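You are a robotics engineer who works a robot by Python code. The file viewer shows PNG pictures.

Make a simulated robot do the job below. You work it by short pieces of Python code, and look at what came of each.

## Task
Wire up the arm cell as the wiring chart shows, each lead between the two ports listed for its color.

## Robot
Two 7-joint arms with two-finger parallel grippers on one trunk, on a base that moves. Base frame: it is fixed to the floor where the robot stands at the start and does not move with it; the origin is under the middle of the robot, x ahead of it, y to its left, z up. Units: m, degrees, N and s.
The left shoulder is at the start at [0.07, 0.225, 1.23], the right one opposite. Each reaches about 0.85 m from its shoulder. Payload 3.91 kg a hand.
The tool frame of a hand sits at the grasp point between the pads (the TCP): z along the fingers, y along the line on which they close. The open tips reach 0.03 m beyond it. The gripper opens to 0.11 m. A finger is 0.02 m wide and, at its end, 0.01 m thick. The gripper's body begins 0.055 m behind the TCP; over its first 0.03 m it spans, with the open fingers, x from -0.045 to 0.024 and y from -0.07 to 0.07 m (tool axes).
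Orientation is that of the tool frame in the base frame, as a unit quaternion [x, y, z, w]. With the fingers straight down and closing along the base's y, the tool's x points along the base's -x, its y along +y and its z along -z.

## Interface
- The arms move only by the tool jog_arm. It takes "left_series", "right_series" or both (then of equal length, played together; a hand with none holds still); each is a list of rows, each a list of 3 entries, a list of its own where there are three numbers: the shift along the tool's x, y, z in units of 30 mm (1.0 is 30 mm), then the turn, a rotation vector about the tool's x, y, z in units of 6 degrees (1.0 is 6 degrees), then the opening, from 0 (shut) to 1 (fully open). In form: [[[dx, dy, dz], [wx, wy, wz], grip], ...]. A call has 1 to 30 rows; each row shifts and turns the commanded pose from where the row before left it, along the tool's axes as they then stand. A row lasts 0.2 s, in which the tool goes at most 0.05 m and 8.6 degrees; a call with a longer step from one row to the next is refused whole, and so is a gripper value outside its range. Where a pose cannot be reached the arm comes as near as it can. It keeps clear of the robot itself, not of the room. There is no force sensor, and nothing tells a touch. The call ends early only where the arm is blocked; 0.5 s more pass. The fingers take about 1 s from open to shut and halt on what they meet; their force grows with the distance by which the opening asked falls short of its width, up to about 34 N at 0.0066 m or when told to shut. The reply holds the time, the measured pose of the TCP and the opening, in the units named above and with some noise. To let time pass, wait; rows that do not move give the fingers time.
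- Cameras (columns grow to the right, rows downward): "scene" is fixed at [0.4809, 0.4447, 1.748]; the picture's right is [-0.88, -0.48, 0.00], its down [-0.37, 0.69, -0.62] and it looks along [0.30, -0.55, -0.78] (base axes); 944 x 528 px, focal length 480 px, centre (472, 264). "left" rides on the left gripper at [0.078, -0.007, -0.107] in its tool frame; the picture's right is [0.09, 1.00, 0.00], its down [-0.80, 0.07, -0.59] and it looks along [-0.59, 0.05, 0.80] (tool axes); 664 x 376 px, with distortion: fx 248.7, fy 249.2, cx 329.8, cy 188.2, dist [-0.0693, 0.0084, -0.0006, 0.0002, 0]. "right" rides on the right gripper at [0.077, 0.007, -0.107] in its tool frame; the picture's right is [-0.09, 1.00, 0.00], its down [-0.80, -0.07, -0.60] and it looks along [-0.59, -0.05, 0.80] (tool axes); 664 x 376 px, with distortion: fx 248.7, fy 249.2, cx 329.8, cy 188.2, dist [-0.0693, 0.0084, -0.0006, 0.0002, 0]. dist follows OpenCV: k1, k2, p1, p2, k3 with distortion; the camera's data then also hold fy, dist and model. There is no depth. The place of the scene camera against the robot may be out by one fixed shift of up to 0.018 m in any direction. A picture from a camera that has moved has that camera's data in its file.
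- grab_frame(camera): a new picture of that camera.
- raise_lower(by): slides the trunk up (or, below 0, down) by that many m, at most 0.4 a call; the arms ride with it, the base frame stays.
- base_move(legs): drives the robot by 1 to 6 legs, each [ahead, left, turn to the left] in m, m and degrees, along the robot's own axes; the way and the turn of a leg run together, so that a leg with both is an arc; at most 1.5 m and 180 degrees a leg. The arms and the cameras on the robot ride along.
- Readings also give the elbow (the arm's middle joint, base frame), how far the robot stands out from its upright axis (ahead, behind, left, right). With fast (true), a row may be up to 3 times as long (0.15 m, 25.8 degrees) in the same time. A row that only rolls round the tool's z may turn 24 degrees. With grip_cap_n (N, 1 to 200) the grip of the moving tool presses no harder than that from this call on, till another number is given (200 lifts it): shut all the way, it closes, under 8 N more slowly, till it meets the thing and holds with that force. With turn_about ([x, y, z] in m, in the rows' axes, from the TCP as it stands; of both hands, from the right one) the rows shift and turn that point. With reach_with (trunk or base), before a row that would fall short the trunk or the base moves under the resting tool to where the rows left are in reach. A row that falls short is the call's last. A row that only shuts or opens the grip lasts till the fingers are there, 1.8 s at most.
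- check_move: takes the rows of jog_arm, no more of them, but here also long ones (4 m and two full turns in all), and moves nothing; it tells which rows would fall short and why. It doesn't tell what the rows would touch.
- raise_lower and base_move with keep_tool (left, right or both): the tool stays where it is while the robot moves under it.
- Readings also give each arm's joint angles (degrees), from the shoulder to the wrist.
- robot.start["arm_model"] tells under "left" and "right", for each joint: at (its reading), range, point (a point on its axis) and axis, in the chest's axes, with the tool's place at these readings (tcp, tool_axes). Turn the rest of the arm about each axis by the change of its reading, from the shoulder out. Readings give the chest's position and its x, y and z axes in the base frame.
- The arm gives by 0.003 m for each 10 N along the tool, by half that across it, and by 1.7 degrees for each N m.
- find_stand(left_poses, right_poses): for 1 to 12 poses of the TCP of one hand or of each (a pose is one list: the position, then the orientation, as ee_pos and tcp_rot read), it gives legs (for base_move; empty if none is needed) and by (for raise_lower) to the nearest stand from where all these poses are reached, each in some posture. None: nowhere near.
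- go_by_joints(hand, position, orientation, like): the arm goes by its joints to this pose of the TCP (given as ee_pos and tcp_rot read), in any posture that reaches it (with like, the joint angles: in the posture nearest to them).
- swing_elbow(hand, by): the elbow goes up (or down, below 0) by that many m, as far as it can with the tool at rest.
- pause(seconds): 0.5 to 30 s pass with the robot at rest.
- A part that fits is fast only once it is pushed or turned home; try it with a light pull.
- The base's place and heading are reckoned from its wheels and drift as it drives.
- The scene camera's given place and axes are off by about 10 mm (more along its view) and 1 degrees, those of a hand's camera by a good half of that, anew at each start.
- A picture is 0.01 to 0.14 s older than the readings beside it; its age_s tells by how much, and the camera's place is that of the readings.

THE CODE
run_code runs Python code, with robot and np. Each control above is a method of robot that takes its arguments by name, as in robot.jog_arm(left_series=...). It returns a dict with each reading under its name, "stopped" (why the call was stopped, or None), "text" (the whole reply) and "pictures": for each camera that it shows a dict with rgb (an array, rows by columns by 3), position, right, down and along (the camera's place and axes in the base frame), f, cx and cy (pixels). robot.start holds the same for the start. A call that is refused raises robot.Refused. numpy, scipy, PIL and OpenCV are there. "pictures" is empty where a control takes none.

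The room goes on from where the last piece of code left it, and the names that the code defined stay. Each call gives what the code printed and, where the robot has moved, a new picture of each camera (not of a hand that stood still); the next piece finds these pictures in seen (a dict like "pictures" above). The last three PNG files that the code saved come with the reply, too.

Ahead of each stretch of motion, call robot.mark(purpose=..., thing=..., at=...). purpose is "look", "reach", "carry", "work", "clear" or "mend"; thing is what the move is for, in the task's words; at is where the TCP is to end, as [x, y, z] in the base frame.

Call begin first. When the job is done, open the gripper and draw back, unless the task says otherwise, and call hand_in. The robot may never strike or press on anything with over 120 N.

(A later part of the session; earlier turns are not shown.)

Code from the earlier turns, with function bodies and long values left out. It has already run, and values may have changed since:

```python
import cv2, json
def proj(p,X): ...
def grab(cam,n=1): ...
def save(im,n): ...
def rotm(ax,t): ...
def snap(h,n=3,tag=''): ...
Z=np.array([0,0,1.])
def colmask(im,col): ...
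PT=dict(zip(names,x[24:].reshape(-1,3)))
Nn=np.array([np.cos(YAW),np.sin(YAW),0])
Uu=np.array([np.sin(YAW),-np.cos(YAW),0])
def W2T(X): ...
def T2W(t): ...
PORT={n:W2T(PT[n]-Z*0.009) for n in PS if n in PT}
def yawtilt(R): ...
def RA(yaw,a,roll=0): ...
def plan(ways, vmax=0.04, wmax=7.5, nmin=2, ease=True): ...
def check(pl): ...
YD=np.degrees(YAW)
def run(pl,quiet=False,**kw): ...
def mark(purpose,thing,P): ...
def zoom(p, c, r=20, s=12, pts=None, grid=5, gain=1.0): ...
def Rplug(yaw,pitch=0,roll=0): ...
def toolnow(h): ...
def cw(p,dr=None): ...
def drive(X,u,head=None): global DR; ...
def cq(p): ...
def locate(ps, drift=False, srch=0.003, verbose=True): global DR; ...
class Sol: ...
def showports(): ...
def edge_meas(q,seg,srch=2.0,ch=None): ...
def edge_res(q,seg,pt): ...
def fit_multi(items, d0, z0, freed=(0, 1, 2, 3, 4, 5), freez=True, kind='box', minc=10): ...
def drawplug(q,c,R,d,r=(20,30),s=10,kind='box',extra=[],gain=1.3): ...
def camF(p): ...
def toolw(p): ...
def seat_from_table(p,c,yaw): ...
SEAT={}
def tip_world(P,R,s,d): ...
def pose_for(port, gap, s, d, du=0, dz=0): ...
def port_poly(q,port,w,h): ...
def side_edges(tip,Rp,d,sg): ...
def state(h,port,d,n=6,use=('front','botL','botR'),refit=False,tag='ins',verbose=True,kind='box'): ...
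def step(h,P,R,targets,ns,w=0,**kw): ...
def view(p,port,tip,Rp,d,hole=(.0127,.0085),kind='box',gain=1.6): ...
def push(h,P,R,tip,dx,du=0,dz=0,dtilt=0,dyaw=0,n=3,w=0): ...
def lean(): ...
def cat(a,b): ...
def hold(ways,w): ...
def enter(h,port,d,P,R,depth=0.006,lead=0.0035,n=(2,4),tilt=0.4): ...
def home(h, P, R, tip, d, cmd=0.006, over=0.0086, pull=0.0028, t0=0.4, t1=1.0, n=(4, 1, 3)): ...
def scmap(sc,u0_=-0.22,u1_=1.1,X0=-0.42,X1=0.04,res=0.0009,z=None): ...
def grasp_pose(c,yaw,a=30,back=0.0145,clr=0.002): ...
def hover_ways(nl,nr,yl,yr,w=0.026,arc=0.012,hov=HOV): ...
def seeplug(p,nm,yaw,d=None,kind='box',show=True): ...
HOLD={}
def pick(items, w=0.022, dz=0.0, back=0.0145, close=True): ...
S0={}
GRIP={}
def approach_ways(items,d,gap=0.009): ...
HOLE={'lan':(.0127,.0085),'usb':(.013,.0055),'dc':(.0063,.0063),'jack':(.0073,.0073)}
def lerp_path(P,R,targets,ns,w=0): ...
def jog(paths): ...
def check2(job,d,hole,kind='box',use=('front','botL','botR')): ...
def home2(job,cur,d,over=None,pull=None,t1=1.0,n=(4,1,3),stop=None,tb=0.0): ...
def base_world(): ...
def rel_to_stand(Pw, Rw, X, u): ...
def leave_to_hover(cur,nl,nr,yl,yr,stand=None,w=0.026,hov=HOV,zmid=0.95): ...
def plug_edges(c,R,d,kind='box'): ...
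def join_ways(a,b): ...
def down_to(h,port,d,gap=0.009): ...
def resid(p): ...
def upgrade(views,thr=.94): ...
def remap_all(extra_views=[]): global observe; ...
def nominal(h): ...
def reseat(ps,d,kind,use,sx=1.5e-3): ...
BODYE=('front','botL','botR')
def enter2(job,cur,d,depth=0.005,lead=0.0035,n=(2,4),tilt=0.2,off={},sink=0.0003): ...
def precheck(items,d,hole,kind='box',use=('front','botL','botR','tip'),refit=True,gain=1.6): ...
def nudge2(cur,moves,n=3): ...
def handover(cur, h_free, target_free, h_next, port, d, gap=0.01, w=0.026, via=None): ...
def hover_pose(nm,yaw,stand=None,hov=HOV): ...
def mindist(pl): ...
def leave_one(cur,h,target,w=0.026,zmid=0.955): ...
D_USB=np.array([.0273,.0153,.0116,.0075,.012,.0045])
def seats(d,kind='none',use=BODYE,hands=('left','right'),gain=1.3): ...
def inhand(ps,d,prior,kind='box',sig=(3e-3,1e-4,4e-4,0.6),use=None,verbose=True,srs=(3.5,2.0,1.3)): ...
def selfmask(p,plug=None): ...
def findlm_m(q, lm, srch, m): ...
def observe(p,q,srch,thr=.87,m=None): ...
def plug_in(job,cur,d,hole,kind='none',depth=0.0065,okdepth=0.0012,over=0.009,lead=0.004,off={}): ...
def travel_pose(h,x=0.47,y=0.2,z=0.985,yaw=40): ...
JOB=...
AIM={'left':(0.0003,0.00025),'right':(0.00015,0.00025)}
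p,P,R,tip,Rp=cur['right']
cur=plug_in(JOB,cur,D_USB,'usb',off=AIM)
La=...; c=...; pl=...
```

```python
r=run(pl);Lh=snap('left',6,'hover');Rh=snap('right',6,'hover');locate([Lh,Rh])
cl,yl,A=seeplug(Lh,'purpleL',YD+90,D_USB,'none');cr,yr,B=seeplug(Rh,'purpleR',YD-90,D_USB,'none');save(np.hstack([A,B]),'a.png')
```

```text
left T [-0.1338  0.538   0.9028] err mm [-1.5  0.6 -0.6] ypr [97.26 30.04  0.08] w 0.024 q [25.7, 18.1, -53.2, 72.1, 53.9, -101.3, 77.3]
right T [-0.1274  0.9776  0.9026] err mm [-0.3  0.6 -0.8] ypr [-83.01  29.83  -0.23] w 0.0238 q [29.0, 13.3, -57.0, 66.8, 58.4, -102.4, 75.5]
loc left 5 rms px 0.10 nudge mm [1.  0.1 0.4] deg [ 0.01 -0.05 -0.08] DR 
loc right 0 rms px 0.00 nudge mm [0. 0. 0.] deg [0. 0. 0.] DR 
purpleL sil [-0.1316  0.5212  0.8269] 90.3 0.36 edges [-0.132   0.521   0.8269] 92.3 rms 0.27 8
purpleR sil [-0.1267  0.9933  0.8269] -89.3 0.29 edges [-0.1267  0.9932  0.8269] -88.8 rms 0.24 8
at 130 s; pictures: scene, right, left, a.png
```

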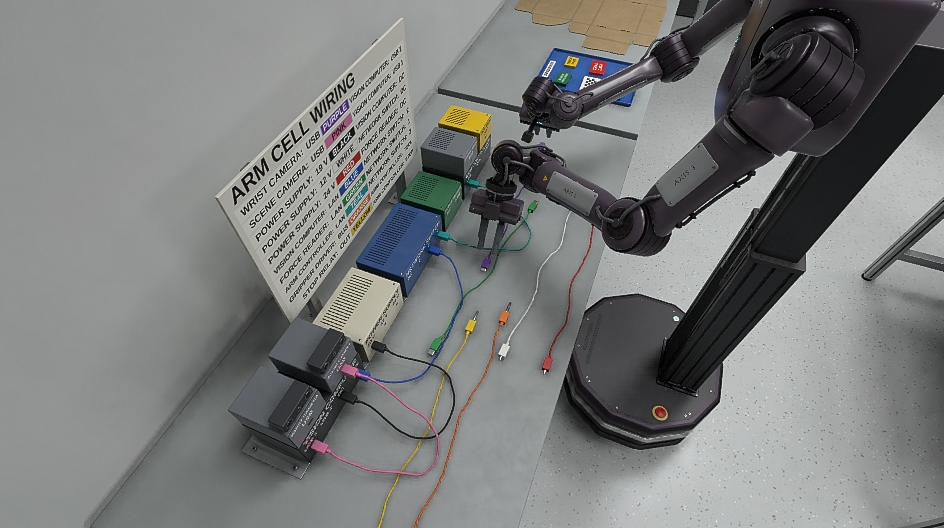

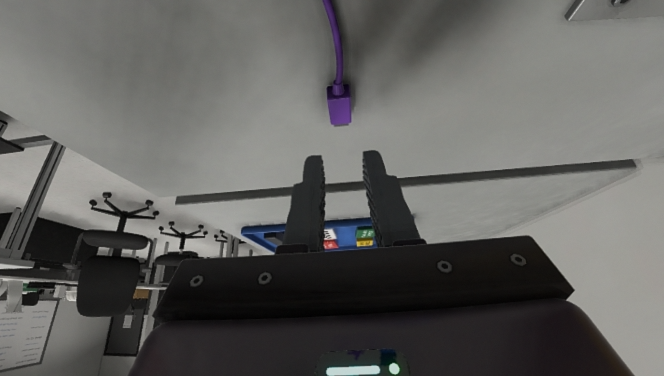

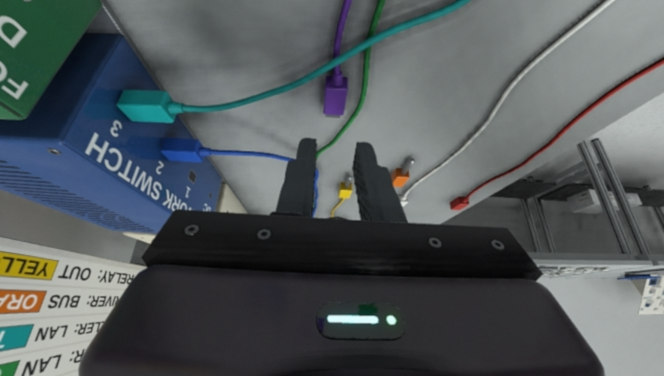

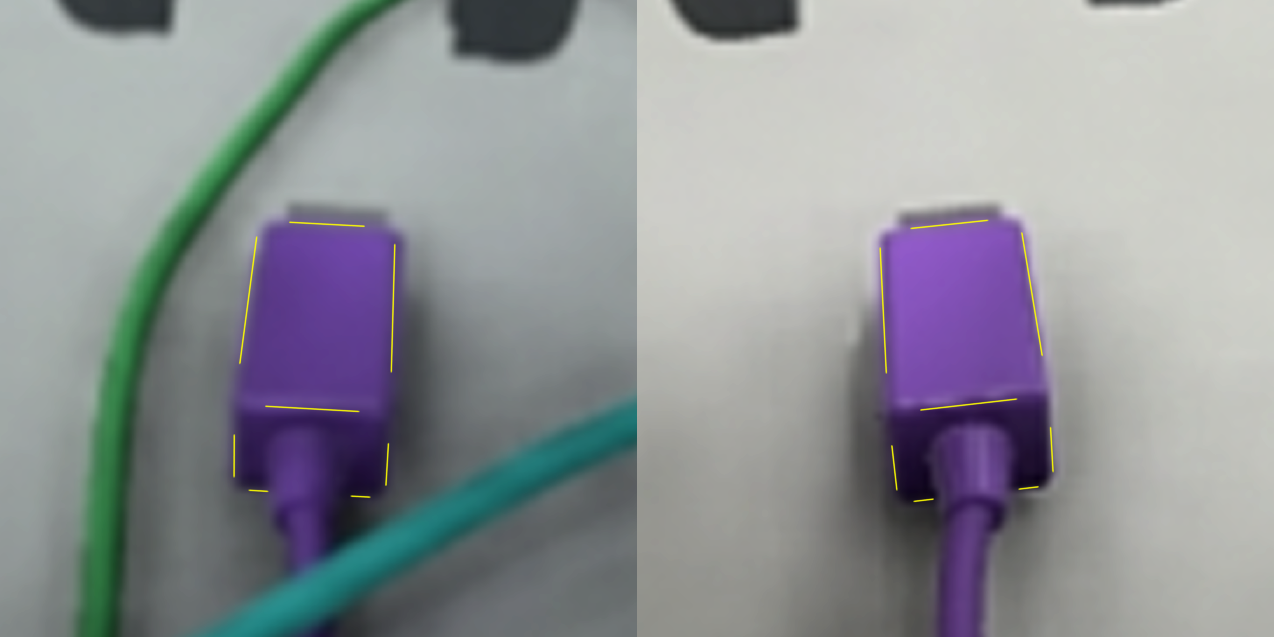

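```python
from scipy.ndimage import distance_transform_edt
def cable3d(views,col,X,urange,zrange=(0.823,0.93),res=0.001):
    # where a cable of this colour crosses the plane at depth X
    uu,zz=np.meshgrid(np.arange(*urange,res),np.arange(*zrange,res));W_=T2W(np.stack([np.full(uu.size,X),uu.ravel(),zz.ravel()],1));sc_=np.ones(len(W_))
    for q in views:
        m=cv2.GaussianBlur(colmask(q['rgb'],col).astype(np.float32),(0,0),0.8);uv=proj(q,W_).astype(np.float32)
        sc_*=cv2.remap(m,uv[:,0].reshape(uu.shape),uv[:,1].reshape(uu.shape),cv2.INTER_LINEAR).ravel()
    i=sc_.argmax();return np.array([X,uu.ravel()[i],zz.ravel()[i]]),sc_[i]
for X in(-0.10,-0.11,-0.12,-0.13,-0.14,-0.15,-0.16):
    print(cable3d([cq(Lh),cq(La),cw(grab('scene',2))],'teal',X,(0.5,0.62),(0.823,0.88)))
G,RG=grasp_pose(cl,yl);print(W2T(G),W2T(G+RG@[0.0098,0,0.029]),W2T(G+RG@[0.011,0,0.0]))
```

```text
(array([-0.1  ,  0.546,  0.848]), np.float64(0.002071874566371407))
(array([-0.11 ,  0.551,  0.846]), np.float64(0.001669955128737124))
(array([-0.12 ,  0.556,  0.842]), np.float64(0.0044568297464166315))
(array([-0.13 ,  0.562,  0.84 ]), np.float64(0.003347095941359835))
(array([-0.14 ,  0.569,  0.837]), np.float64(0.0005834892837833129))
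(array([-0.15 ,  0.574,  0.833]), np.float64(0.011844553611845034))
(array([-0.16 ,  0.58 ,  0.831]), np.float64(0.009773948634215483))
[-0.1316  0.5355  0.8534] [-0.1318  0.5295  0.8234] [-0.1314  0.545   0.8479]
at 130 s; pictures: none, as the robot has not moved
```

```python
def seats(d,kind='none',use=BODYE,hands=('left','right'),gain=1.3):
    ps=[snap(h,6,'grip') for h in hands];locate(ps);T=[]
    for p in ps:
        h=p['hand'];c,yaw=HOLD[h];s0=seat_from_table(p,c,yaw);print(h,'from table',(s0[:3]*1000).round(2),round(s0[3],2))
        SEAT[h]=inhand([p],d,s0,kind=kind,use=use,sig=(1e-3,1e-4,5e-4,0.3));S0[h]=SEAT[h].copy();GRIP[h]=p
        T.append(drawplug(camF(p),SEAT[h][:3],Rplug(0,SEAT[h][3]),d,(30,34),9,kind=kind,gain=gain))
    save(np.hstack(T),'a.png');return ps
r=pick({'left':(Lh,cl,yl),'right':(Rh,cr,yr)},w=0.0215,dz=0.0003)
Lg,Rg=seats(D_USB)
def slide_out(X,dz,dyaw=8,inw=0.004):
    ways={}
    for h,sg in(('left',1),('right',-1)):
        P,R=toolnow(h);t=W2T(P);y0=yawtilt(R)[0]
        ways[h]=[(P,R,0),(T2W(t+[-0.012,0,0.02]),R,0),(T2W([(t[0]+X)/2,t[1]+sg*inw/2,t[2]+dz*.72]),RA(y0-sg*dyaw/2,30),0),(T2W([X,t[1]+sg*inw,t[2]+dz]),RA(y0-sg*dyaw,30),0)]
    return ways
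pl=plan(slide_out(-0.255,0.07),vmax=0.02);c=check(pl)
```

```text
left T [-0.1328  0.5358  0.8539] err mm [-1.2  0.3  0.2] ypr [98.48 29.92  0.05] w 0.0148 q [22.7, 10.3, -45.0, 60.5, 51.0, -89.9, 77.4]
right T [-0.1273  0.9793  0.8539] err mm [-0.4  0.6  0.2] ypr [-81.74  29.99   0.16] w 0.0149 q [24.8, 6.2, -47.9, 56.7, 54.1, -88.8, 75.2]
loc left 4 rms px 0.08 nudge mm [ 0.5 -0.7 -0.2] deg [-0.04  0.   -0.02] DR 
loc right 0 rms px 0.00 nudge mm [0. 0. 0.] deg [0. 0. 0.] DR 
left from table [ 15.55  -0.8  -26.71] 0.12
seat mm [ 15.59   0.   -26.8 ] pitch 0.08 [('front', 0.05), ('botL', -0.11)]
right from table [ 13.95   0.29 -27.  ] 0.01
seat mm [ 14.01  -0.   -26.51] pitch 0.14 [('front', -0.17), ('botL', 0.32), ('botR', 0.02)]
left 10 rows; clearance boxes 0.0617 table 0.0004
right 10 rows; clearance boxes 0.0584 table 0.0004
every row is in reach
at 132 s; pictures: scene, right, left, a.png
```

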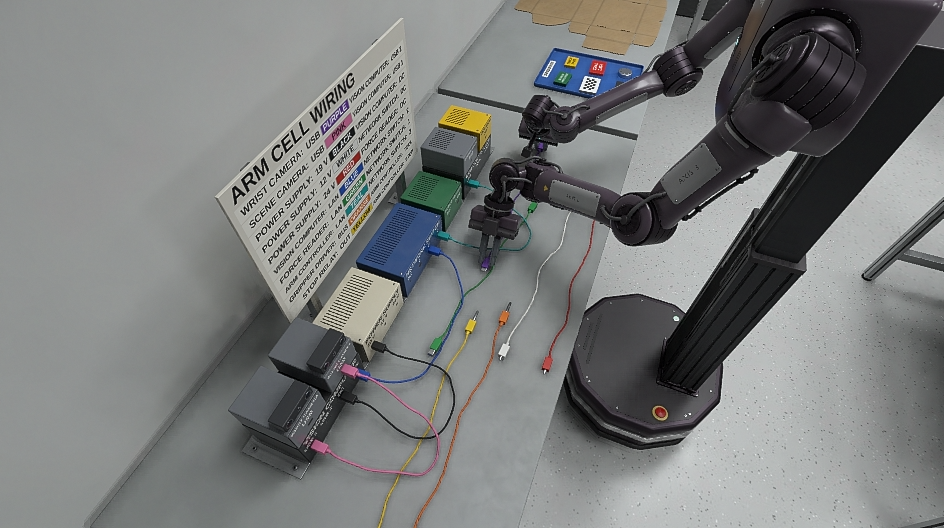

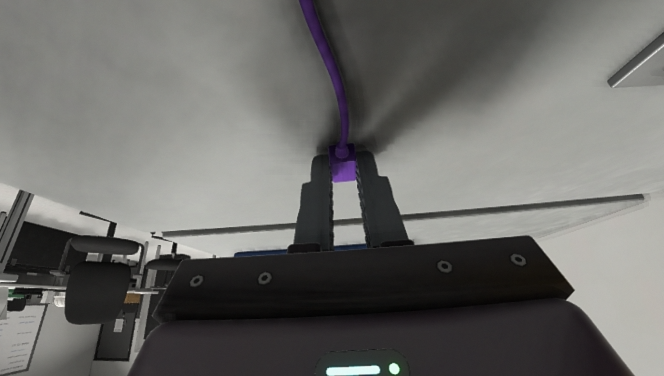

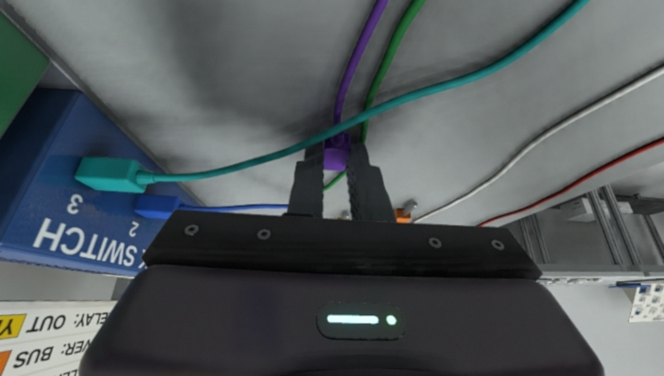

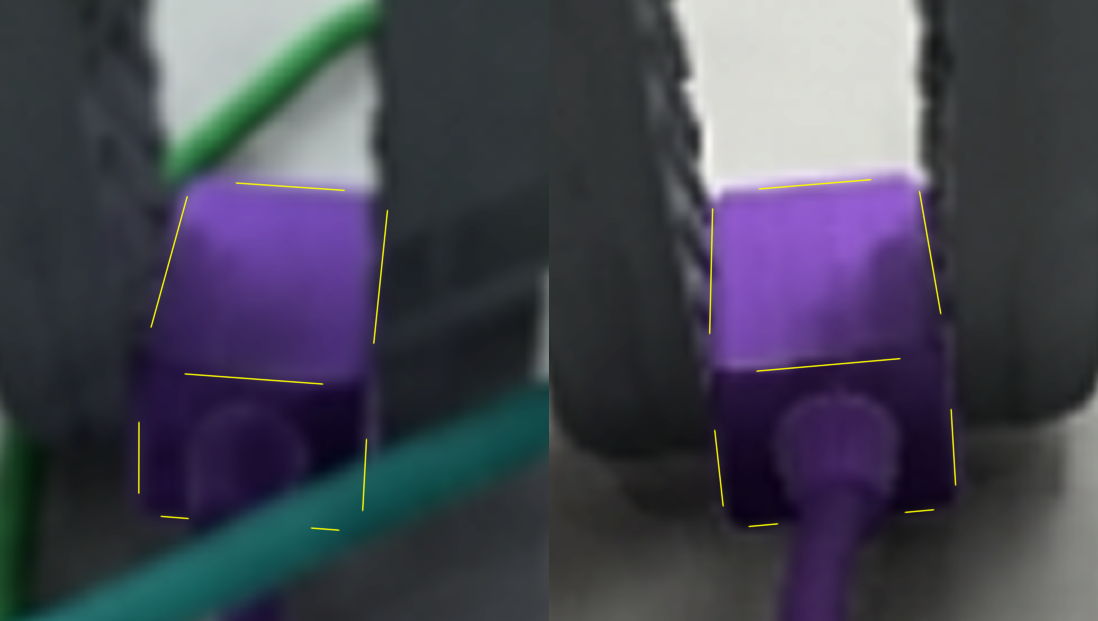

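```python
mark('carry','purple lead',pose_for('usb2',-0.0075,SEAT['left'],D_USB)[0])
r=run(pl)
sc=grab('scene',3);save(zoom(sc,(500,225),(90,75),6,grid=0),'a.png')
```

```text
left T [-0.2541  0.5397  0.923 ] err mm [ 0.9 -0.1 -1. ] ypr [90.77 30.11 -0.12] w 0.0148 q [21.5, 38.4, -72.6, 102.7, 58.9, -109.5, 88.4]
right T [-0.2546  0.9741  0.923 ] err mm [ 0.4 -1.2 -0.9] ypr [-73.98  30.11   0.19] w 0.0149 q [27.0, 34.6, -80.3, 100.8, 61.0, -111.7, 89.3]
at 136 s; pictures: scene, right, left, a.png
```

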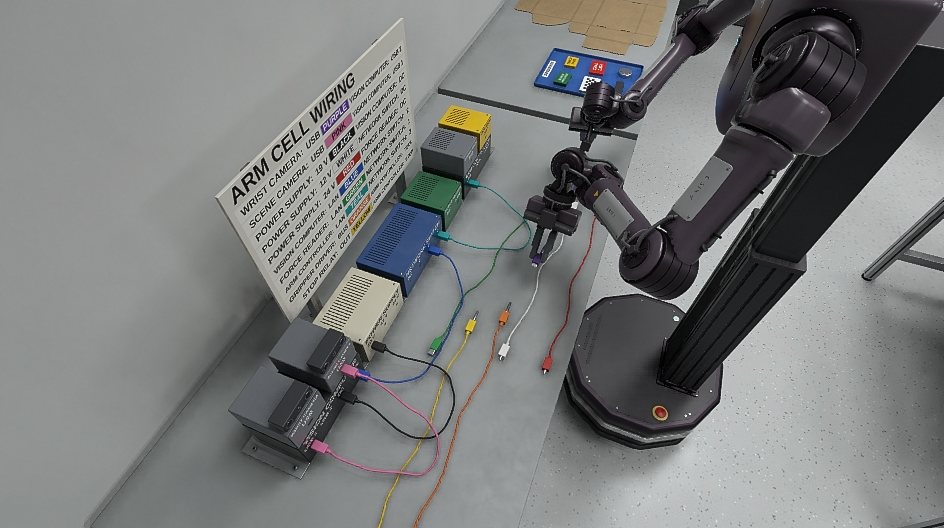

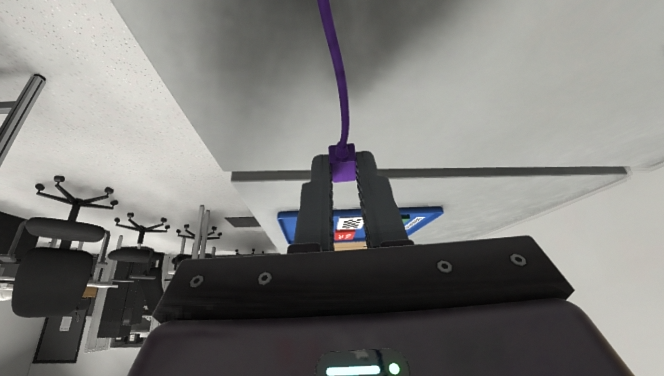

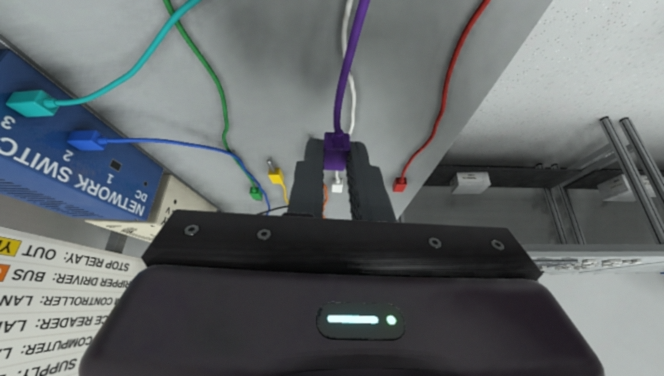

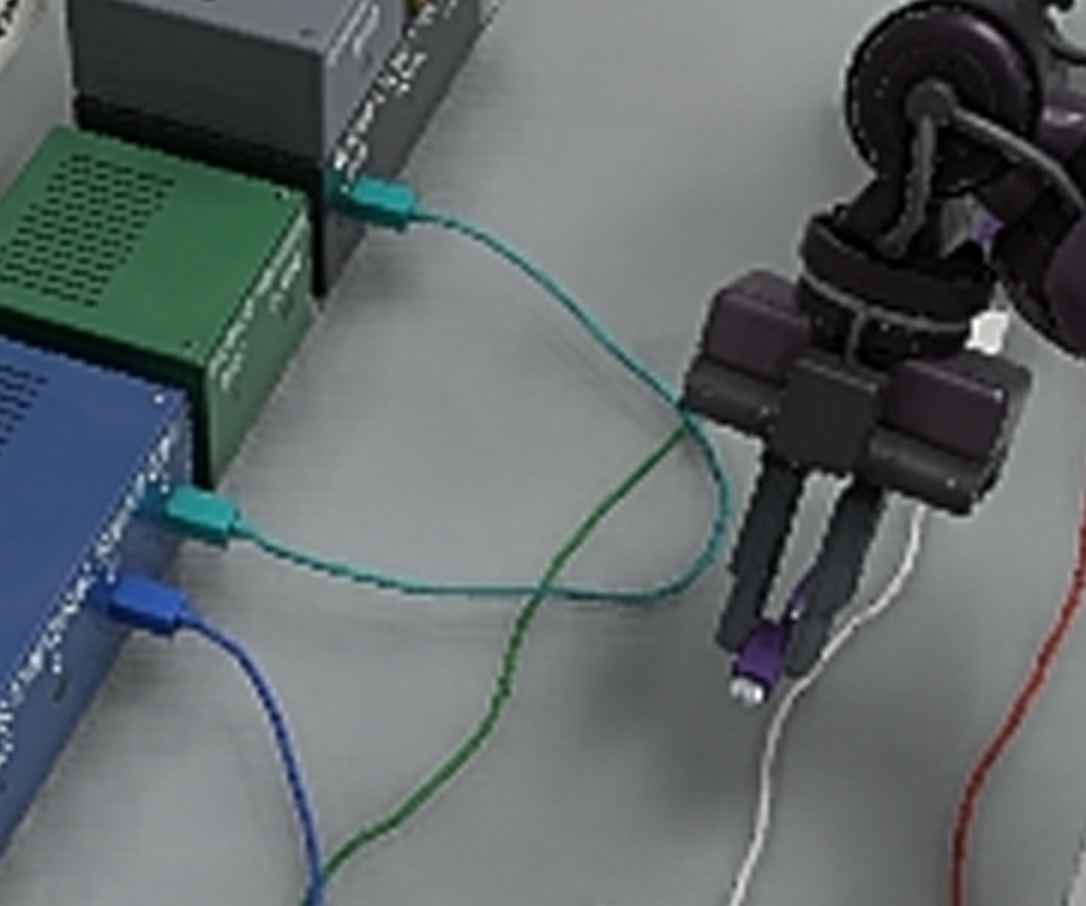

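```python
def raise_turn(half,X=-0.16,z=1.02,uc=None):
    ways={};Ps={h:toolnow(h) for h in('left','right')};uc=np.mean([W2T(Ps[h][0])[1] for h in Ps]) if uc is None else uc
    for h,sg in(('left',1),('right',-1)):
        P,R=Ps[h];t=W2T(P);y0=yawtilt(R)[0];w3=np.array([X,uc-sg*half,z]);w2=np.array([t[0]*.75+X*.25,t[1]*.5+w3[1]*.5,t[2]*.35+z*.65])
        ways[h]=[(P,R,0),(T2W(w2),RA((y0+YD)/2,30),0),(T2W(w3),RA(YD,30),0)]
    return ways
pl=plan(raise_turn(0.125,X=-0.16,z=1.035,uc=0.76),vmax=0.032);c=check(pl);mindist(pl)
if 'every row' in c['text']:
    r=run(pl);drive(-0.63,0.03)
    La=snap('left',6,'arr');Ra=snap('right',6,'arr');locate([La,Ra],drift=True,srch=0.02)
    for p in(La,Ra):inhand([p],D_USB,S0[p['hand']],kind='none',use=BODYE,sig=(1e-3,1e-4,3e-4,0.3))
```

```text
left 13 rows; clearance boxes 0.1529 table 0.0695
right 13 rows; clearance boxes 0.1427 table 0.0695
every row is in reach
hands apart >= 0.075
left T [-0.1617  0.634   1.0354] err mm [-1.7 -1.   0.4] ypr [ 7.06 30.1   0.07] w 0.0148 q [-2.0, 15.7, -29.9, 119.7, 34.2, -83.2, -0.8]
right T [-0.161   0.8851  1.0349] err mm [-1.   0.1 -0.1] ypr [ 7.57 29.82  0.03] w 0.0149 q [3.2, 17.7, -37.7, 117.4, 36.8, -84.6, 3.8]
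base None [0.2501, 0.2397, 6.4] [-0.6309  0.0255  0.    ]
loc left 29 rms px 0.11 nudge mm [-0.2 -0.2 -0. ] deg [-0.04  0.01 -0.03] DR [-0.0102 -0.0095  0.017 ]
loc right 40 rms px 0.07 nudge mm [0.2 0.2 0.2] deg [ 0.07 -0.04  0.02] DR [-0.0102 -0.0095  0.017 ]
seat mm [ 15.5   0.  -26.8] pitch 0.09 [('front', -0.02), ('botL', 0.09), ('botR', -0.04)]
seat mm [ 13.95   0.   -26.42] pitch 0.25 [('front', -0.13), ('botL', 0.04), ('botR', 0.22)]
at 143 s; pictures: scene, right, left
```

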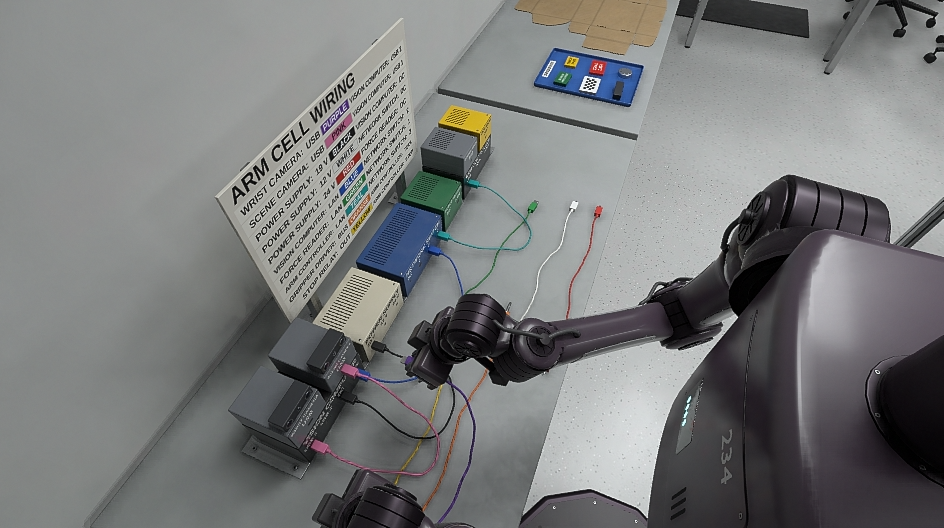

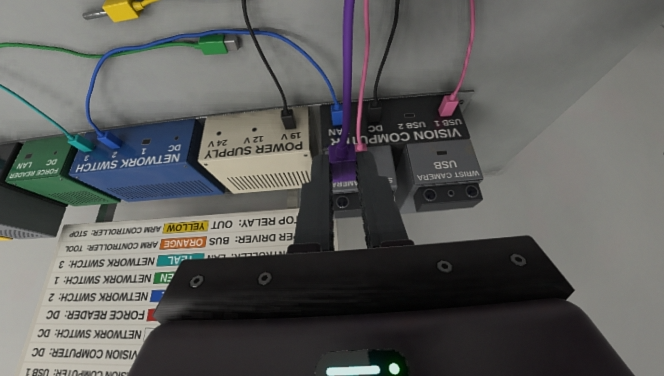

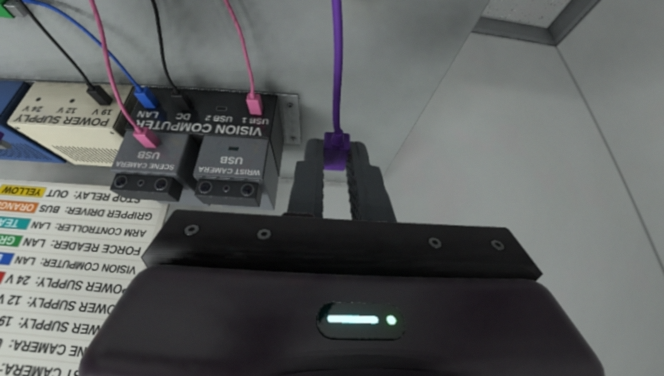

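```python
PL,RL=toolw(La);PR,RR=toolw(Ra);Wt=T2W([-0.085,-0.125,1.02])
ways={'right':[(PR,RR,0),(T2W([-0.10,0.06,1.0]),RA(YD,30),0)]+down_to('right','usb2',D_USB,0.011),
      'left':[(PL,RL,0),(PL*.45+Wt*.55-Uu*0.008,RA(YD,30),0),(PL*.1+Wt*.9,RA(YD,30),0),(Wt,RA(YD,30),0)]}
pl=plan(ways,vmax=0.03);c=check(pl);mindist(pl)
def precheck(items,d,hole,kind='none',use=BODYE,refit=False,gain=1.6):
    out={};T=[]
    for h,port in items.items():
        p=snap(h,6,'pre');locate([p])
        s=inhand([p],d,S0[h],use=use,kind=kind,sig=(6e-4,1e-4,2e-4,0.3))
        if refit:SEAT[h]=s
        P,R=toolw(p);tip,Rp=tip_world(P,R,SEAT[h],d)
        print(h,port,'tip-port mm',((W2T(tip)-PORT[port])*1000).round(2),'yaw,tilt,roll',(np.array(yawtilt(R))-[YD,30,0]).round(2),'seat change',((s-S0[h])*[1e3,1e3,1e3,1]).round(2))
        out[h]=(p,P,R,tip,Rp);T.append(view(p,port,tip,Rp,d,HOLE[hole],kind,gain))
    save(np.hstack(T),'pre.png');print('lean',lean());return out
if 'every row' in c['text']:
    r=run(pl);JOB={'right':'usb2'};cur=precheck(JOB,D_USB,'usb')
```

```text
right 10 rows; clearance boxes 0.0225 table 0.0345
left 10 rows; clearance boxes 0.1049 table 0.1665
every row is in reach
hands apart >= 0.035
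right T [-0.0454  0.0469  0.8869] err mm [ 0.7 -0.3 -1.1] ypr [ 7.   29.92 -0.13] w 0.0149 q [17.9, -6.4, -34.2, 65.3, 22.5, -56.6, 13.9]
left T [-0.0858 -0.1257  1.0195] err mm [-0.8 -0.7 -0.5] ypr [ 7.24 30.06 -0.06] w 0.0148 q [4.1, 2.8, -16.9, 105.6, 25.7, -78.6, -8.8]
loc right 13 rms px 0.12 nudge mm [ 0.2  0.3 -0.1] deg [ 0.01 -0.05  0.07] DR 
seat mm [ 14.25   0.   -26.39] pitch 0.31 [('front', -0.3), ('botL', -0.07), ('botR', 1.01)]
right usb2 tip-port mm [-10.03  -0.62  -0.96] yaw,tilt,roll [-0.11 -0.02 -0.12] seat change [0.24 0.   0.12 0.16]
lean 3.5
at 146 s; pictures: scene, right, left, pre.png
```

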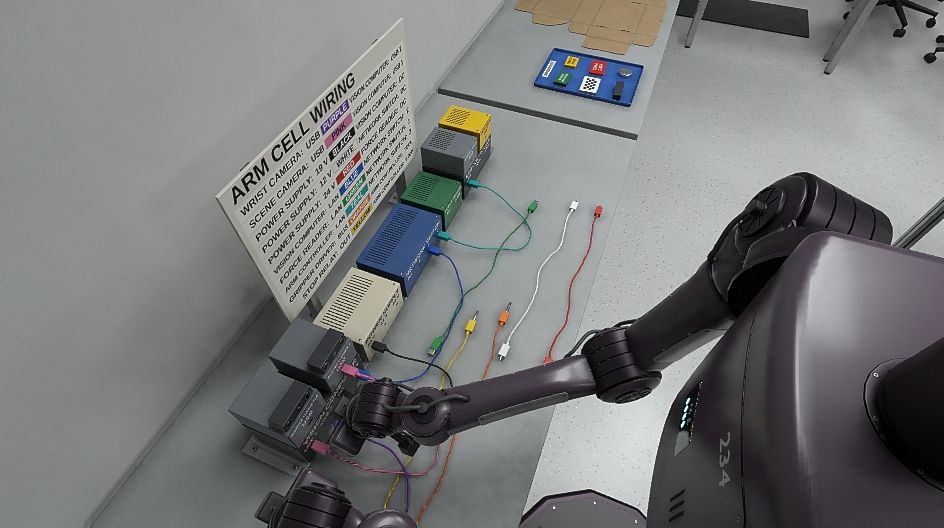

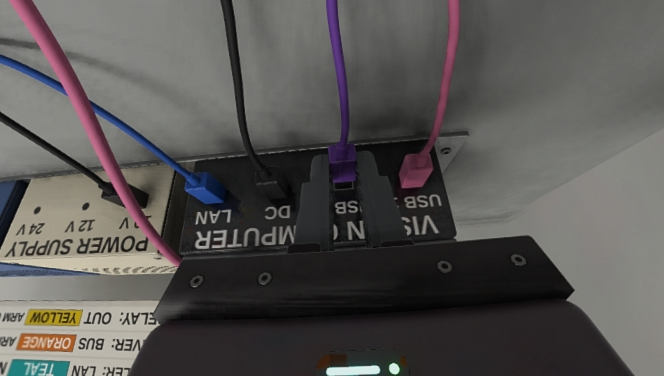

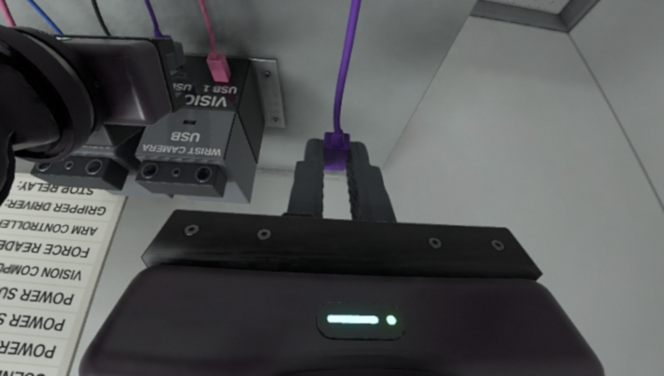

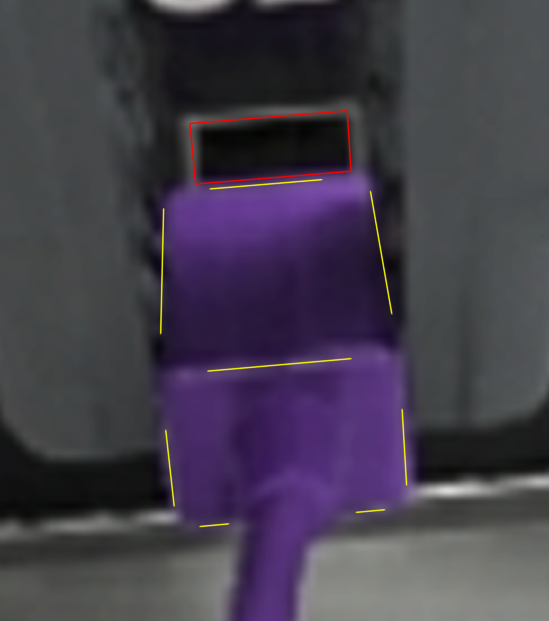

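```python
cur=plug_in(JOB,cur,D_USB,'usb',off=AIM)
```

```text
right usb2 tip-port mm [2.06 0.3  0.4 ] cmd 6.5 yaw,tilt,roll [ 0.02 -0.39 -0.  ] seat change mm [-0.31  0.18] pitch 1.4 lm 11
lean 1.9 t 147.7
right usb2 tip-port mm [7.18 0.08 0.43] cmd 4.7 yaw,tilt,roll [-0.14 -0.17  0.21] seat change mm [-0.33  0.17] pitch 1.2 lm 10
lean 4.4 t 149.4
at 149 s; pictures: scene, right, a.png
```

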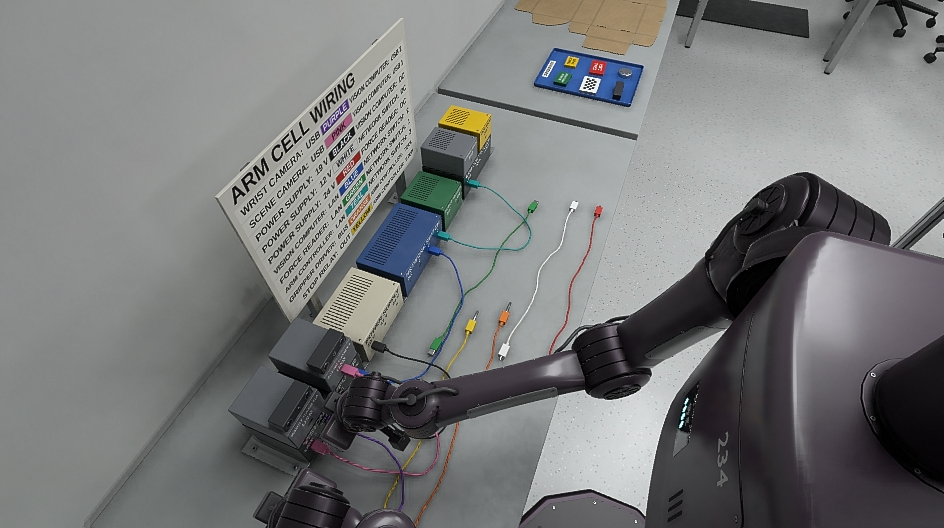

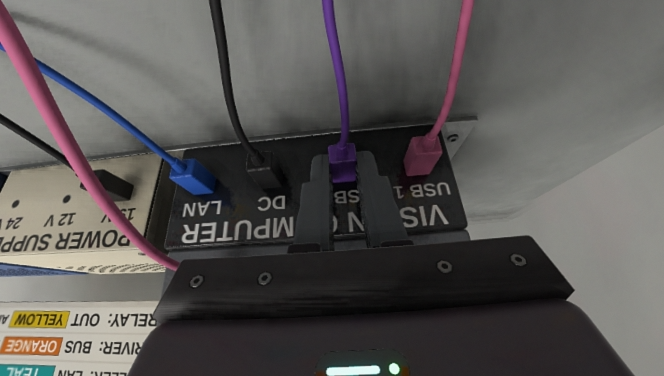

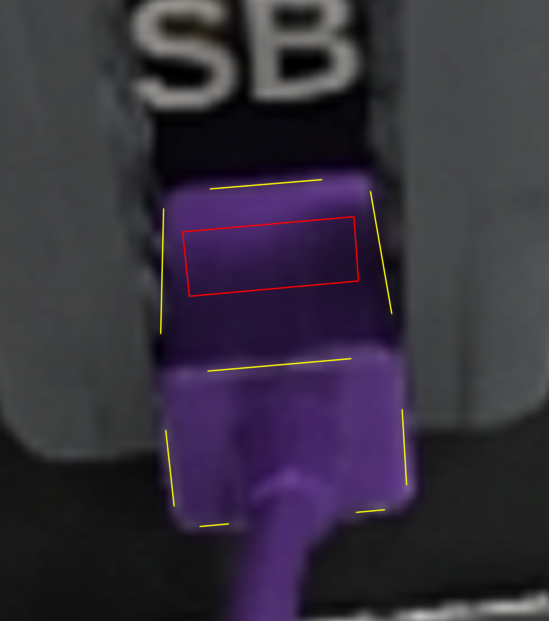

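```python
def handover2(cur,h_free,free_ways,h_next,port,d,gap=0.011,w=0.026,lag=(0.0,0.08,0.55)):
    p,P,R,tip,Rp=cur[h_free];P=P-Nn*0.0028;up1=P+Z*0.033-Nn*0.02
    pn=snap(h_next,5,'wait');locate([pn]);Pn,Rn=toolw(pn);dn=down_to(h_next,port,d,gap)
    A=[(P,R,w),(up1,R,w)]+[(a,b,w) for a,b in free_ways]
    B=[(Pn,Rn,0)]+[(Pn+(dn[0][0]-Pn)*k,Rn,0) for k in lag[:len(A)-3]]+dn
    return cat({h_free:[(P,R,0),(P,R,w)],h_next:[(Pn,Rn,0)]*2},plan({h_free:A,h_next:B},vmax=0.035))
TR=travel_pose('right',y=0.30,z=0.975,yaw=50)
pl=handover2(cur,'right',[(T2W([-0.085,0.07,0.985]),RA(YD-3,30)),(T2W([-0.125,0.17,1.0]),RA(YD-20,30)),(T2W([-0.15,0.28,0.99]),RA(YD-40,30)),TR],'left','wrist',D_USB,lag=(0.0,0.05,0.55));c=check(pl);mindist(pl)
mark('carry','purple lead to WRIST CAMERA USB',pose_for('wrist',-0.0075,SEAT['left'],D_USB)[0])
if 'every row' in c['text']:
    r=run(pl);JOB={'left':'wrist'};cur=precheck(JOB,D_USB,'usb')
```

```text
loc left 3 rms px 0.09 nudge mm [-0.1 -0.5  0.3] deg [-0.05 -0.   -0.03] DR 
right 14 rows; clearance boxes 0.0070 table 0.0348
left 14 rows; clearance boxes 0.0241 table 0.0987
every row is in reach
hands apart >= 0.043
right T [-0.158  0.335  0.977] err mm [0.6 0.9 2. ] ypr [-42.47  30.01  -0.23] w 0.0256 q [5.2, 31.9, -35.4, 105.7, 58.0, -88.4, 29.7]
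left T [-0.0474  0.0152  0.9527] err mm [ 0.3 -1.8  0.6] ypr [ 7.13 29.98 -0.04] w 0.0148 q [16.7, -4.9, -34.3, 78.2, 30.4, -66.7, 4.6]
loc left 14 rms px 0.12 nudge mm [-0.1 -1.1  0.2] deg [-0.   -0.04  0.07] DR 
seat mm [ 15.7   -0.   -26.72] pitch 0.24 [('front', -0.36), ('botL', 0.99)]
left wrist tip-port mm [-10.92  -0.87   0.91] yaw,tilt,roll [ 0.02  0.01 -0.04] seat change [ 0.11 -0.    0.09  0.17]
lean 3.4
at 154 s; pictures: scene, right, left, pre.png
```

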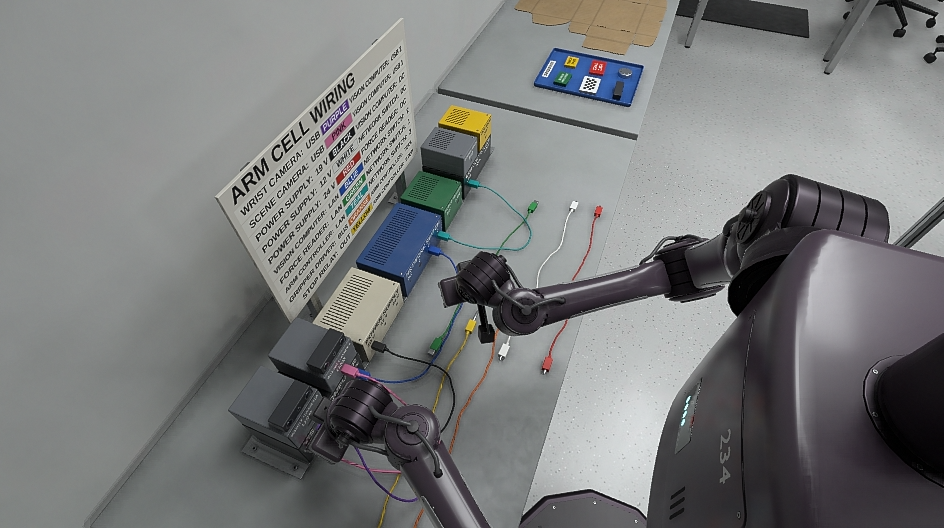

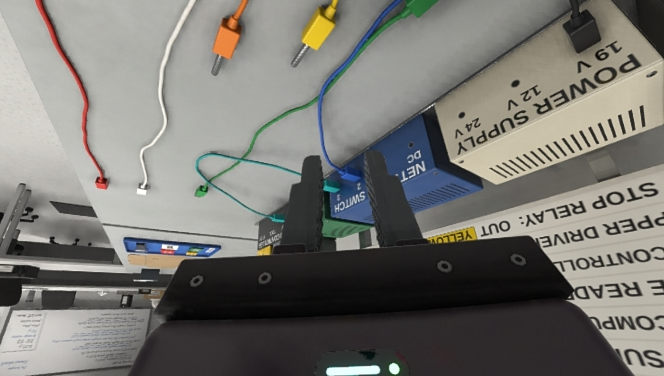

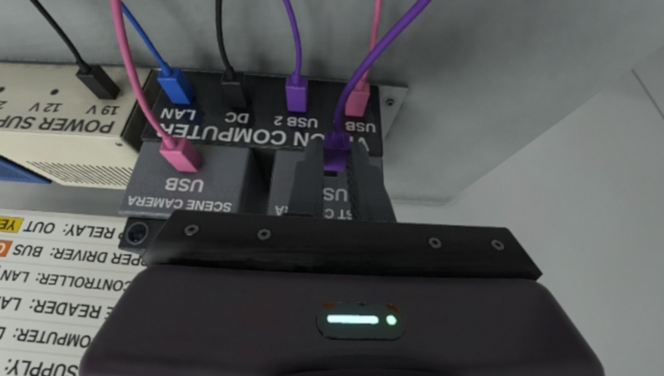

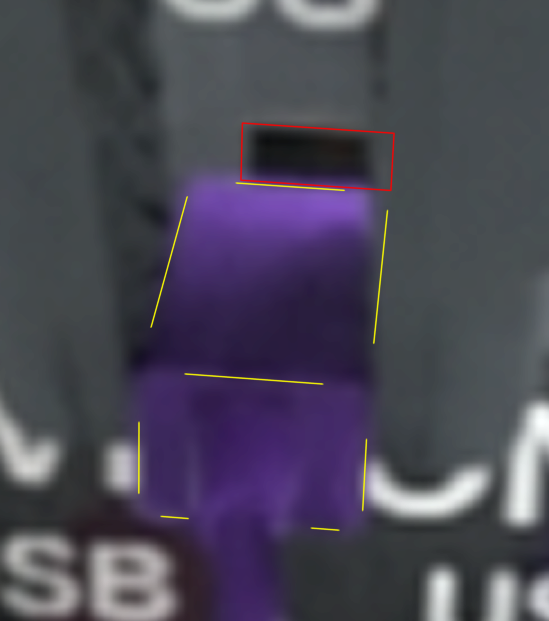

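```python
cur=plug_in(JOB,cur,D_USB,'usb',off={'left':(0.0004,0.0002)})
save(scmap(grab('scene',3)),'b.png')
```

```text
left wrist tip-port mm [1.74 0.8  0.  ] cmd 6.5 yaw,tilt,roll [ 0.14 -0.05  0.34] seat change mm [-0.09  0.18] pitch 0.9 lm 17
lean 1.7 t 155.5
left wrist tip-port mm [7.39 0.85 0.05] cmd 4.7 yaw,tilt,roll [-0.03 -0.    0.38] seat change mm [-0.    0.12] pitch 0.4 lm 16
lean 4.7 t 157.5
at 157 s; pictures: scene, left, a.png, b.png
```

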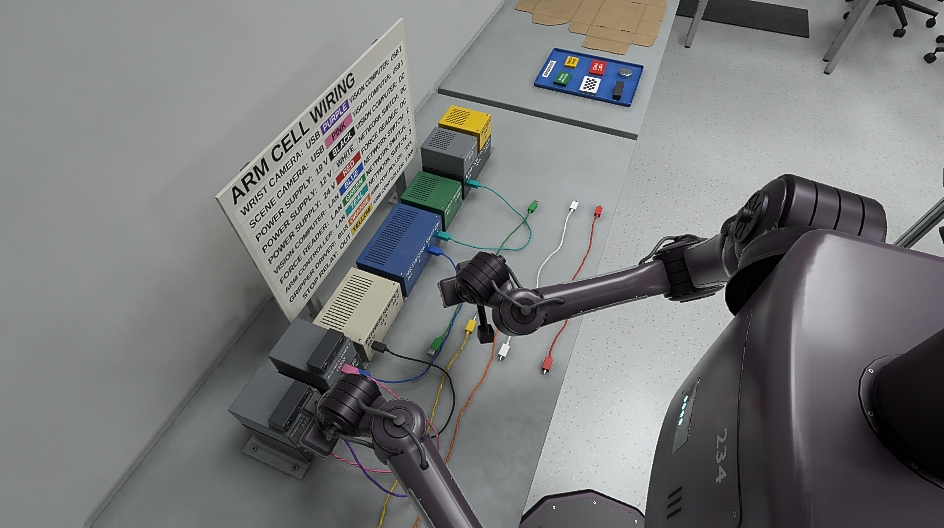

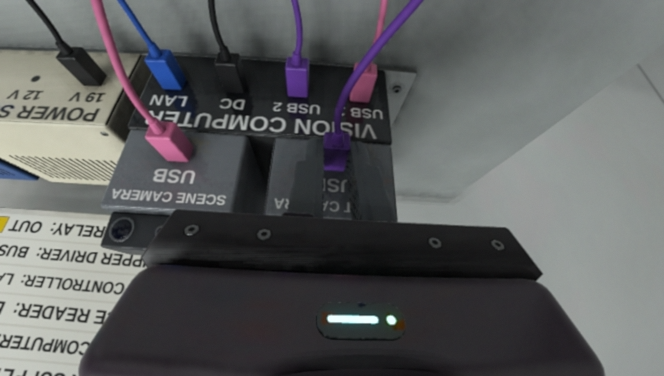

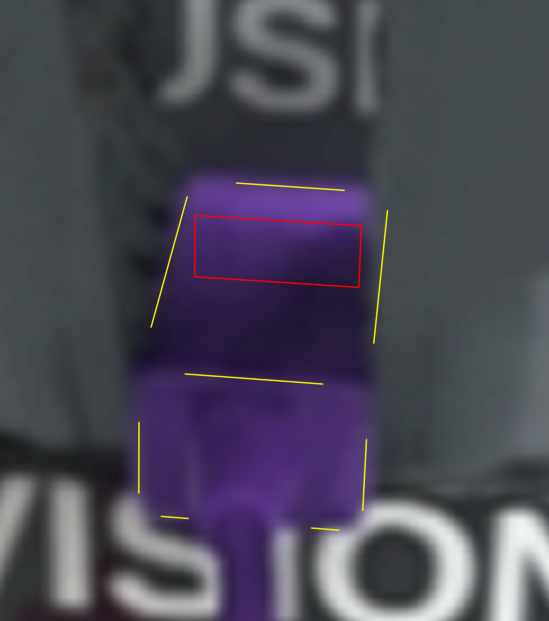

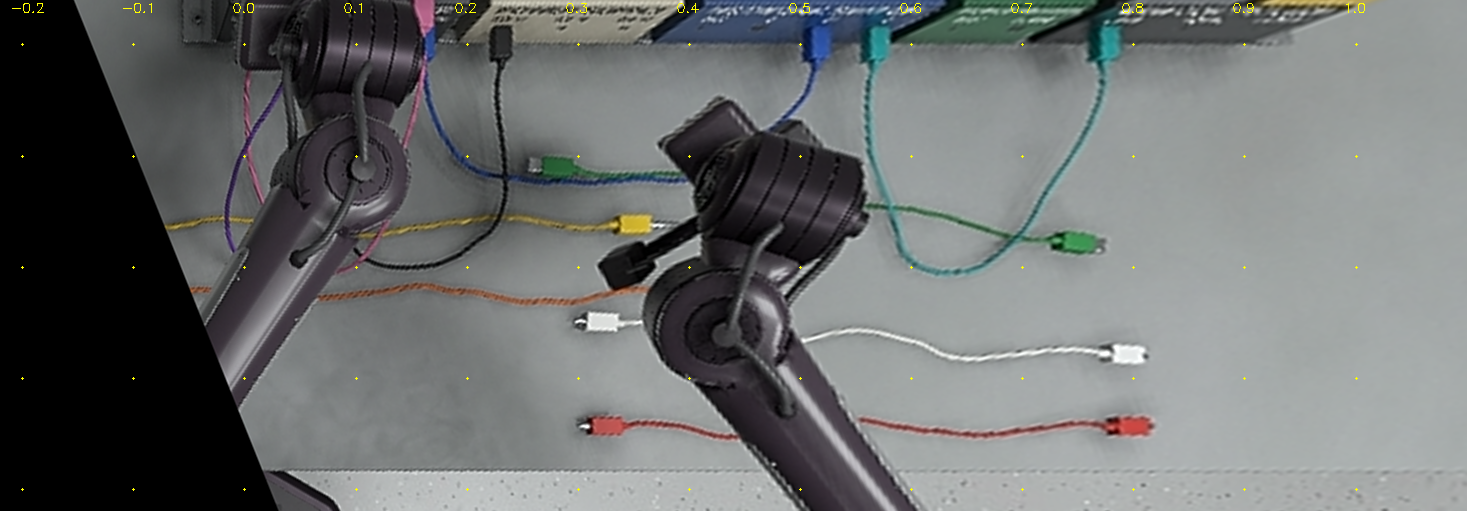

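```python
AIM={'left':(0.0005,0.0002),'right':(0.0001,0.00025)}
print(W2T(PT['yellowL']),W2T(PT['yellowR']))
pl=leave_to_hover(cur,'yellowL','yellowR',YD+90,YD-90,zmid=0.965)
p,P,R,tip,Rp=cur['left'];P=P-Nn*0.0028;up1=P+Z*0.033-Nn*0.02;HL,RL=hover_pose('yellowL',YD+90,hov=0.055);HR,RR=hover_pose('yellowR',YD-90,hov=0.055)
Pr,Rr=toolnow('right');yr0=yawtilt(Rr)[0]
ways={'left':[(P,R,0.026),(up1,R,0.026),(T2W([-0.11,-0.075,0.98]),RA(YD+40,30),0.026),(HL,RL,0.026)],
      'right':[(Pr,Rr,0.026),(Pr*.85+HR*.15,RA(yr0-6,30),0.026),(Pr*.45+HR*.55,RA(yr0-22,30),0.026),(HR,RR,0.026)]}
pl=cat({'left':[(P,R,0),(P,R,0.026)],'right':[(Pr,Rr,0.026)]*2},plan(ways,vmax=0.035));c=check(pl);mindist(pl)
mark('reach','yellow lead plugs',grasp_pose(PT['yellowL'],YD+90)[0])
D_JACK=np.array([.0273,.0153,.0116,.029,.00635,.00635])
if 'every row' in c['text']:
    r=run(pl);Lh=snap('left',6,'hover');Rh=snap('right',6,'hover');locate([Lh,Rh])
    cl,yl,A=seeplug(Lh,'yellowL',YD+90,D_JACK,'round');cr,yr,B=seeplug(Rh,'yellowR',YD-90,D_JACK,'round');save(np.hstack([A,B]),'a.png');save(scmap(grab('scene',3)),'b.png')
```

```text
[-0.1634 -0.126   0.8276] [-0.1635  0.3437  0.8279]
left 18 rows; clearance boxes 0.0085 table 0.0549
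right 18 rows; clearance boxes 0.1014 table 0.0549
every row is in reach
hands apart >= 0.112
left T [-0.1636 -0.1114  0.9077] err mm [-0.2  0.1 -0.7] ypr [97.19 30.02  0.34] w 0.0259 q [32.1, 13.2, -71.4, 71.0, 65.1, -111.7, 80.5]
right T [-0.1639  0.328   0.9083] err mm [-0.4 -1.2 -0.1] ypr [-82.57  30.16   0.04] w 0.0256 q [21.5, 26.9, -53.8, 80.1, 67.4, -102.5, 64.9]
loc left 0 rms px 0.00 nudge mm [0. 0. 0.] deg [0. 0. 0.] DR 
loc right 11 rms px 0.16 nudge mm [ 0.8 -0.8  0.5] deg [ 0.08 -0.09  0.06] DR 
yellowL sil [-0.1621 -0.1251  0.8269] 88.8 0.56 edges [-0.1625 -0.1253  0.8269] 90.8 rms 0.44 7
yellowR sil [-0.1626  0.3475  0.8269] -90.0 0.55 edges [-0.1628  0.3472  0.8269] -90.0 rms 0.29 9
at 162 s; pictures: scene, right, left, a.png, b.png
```

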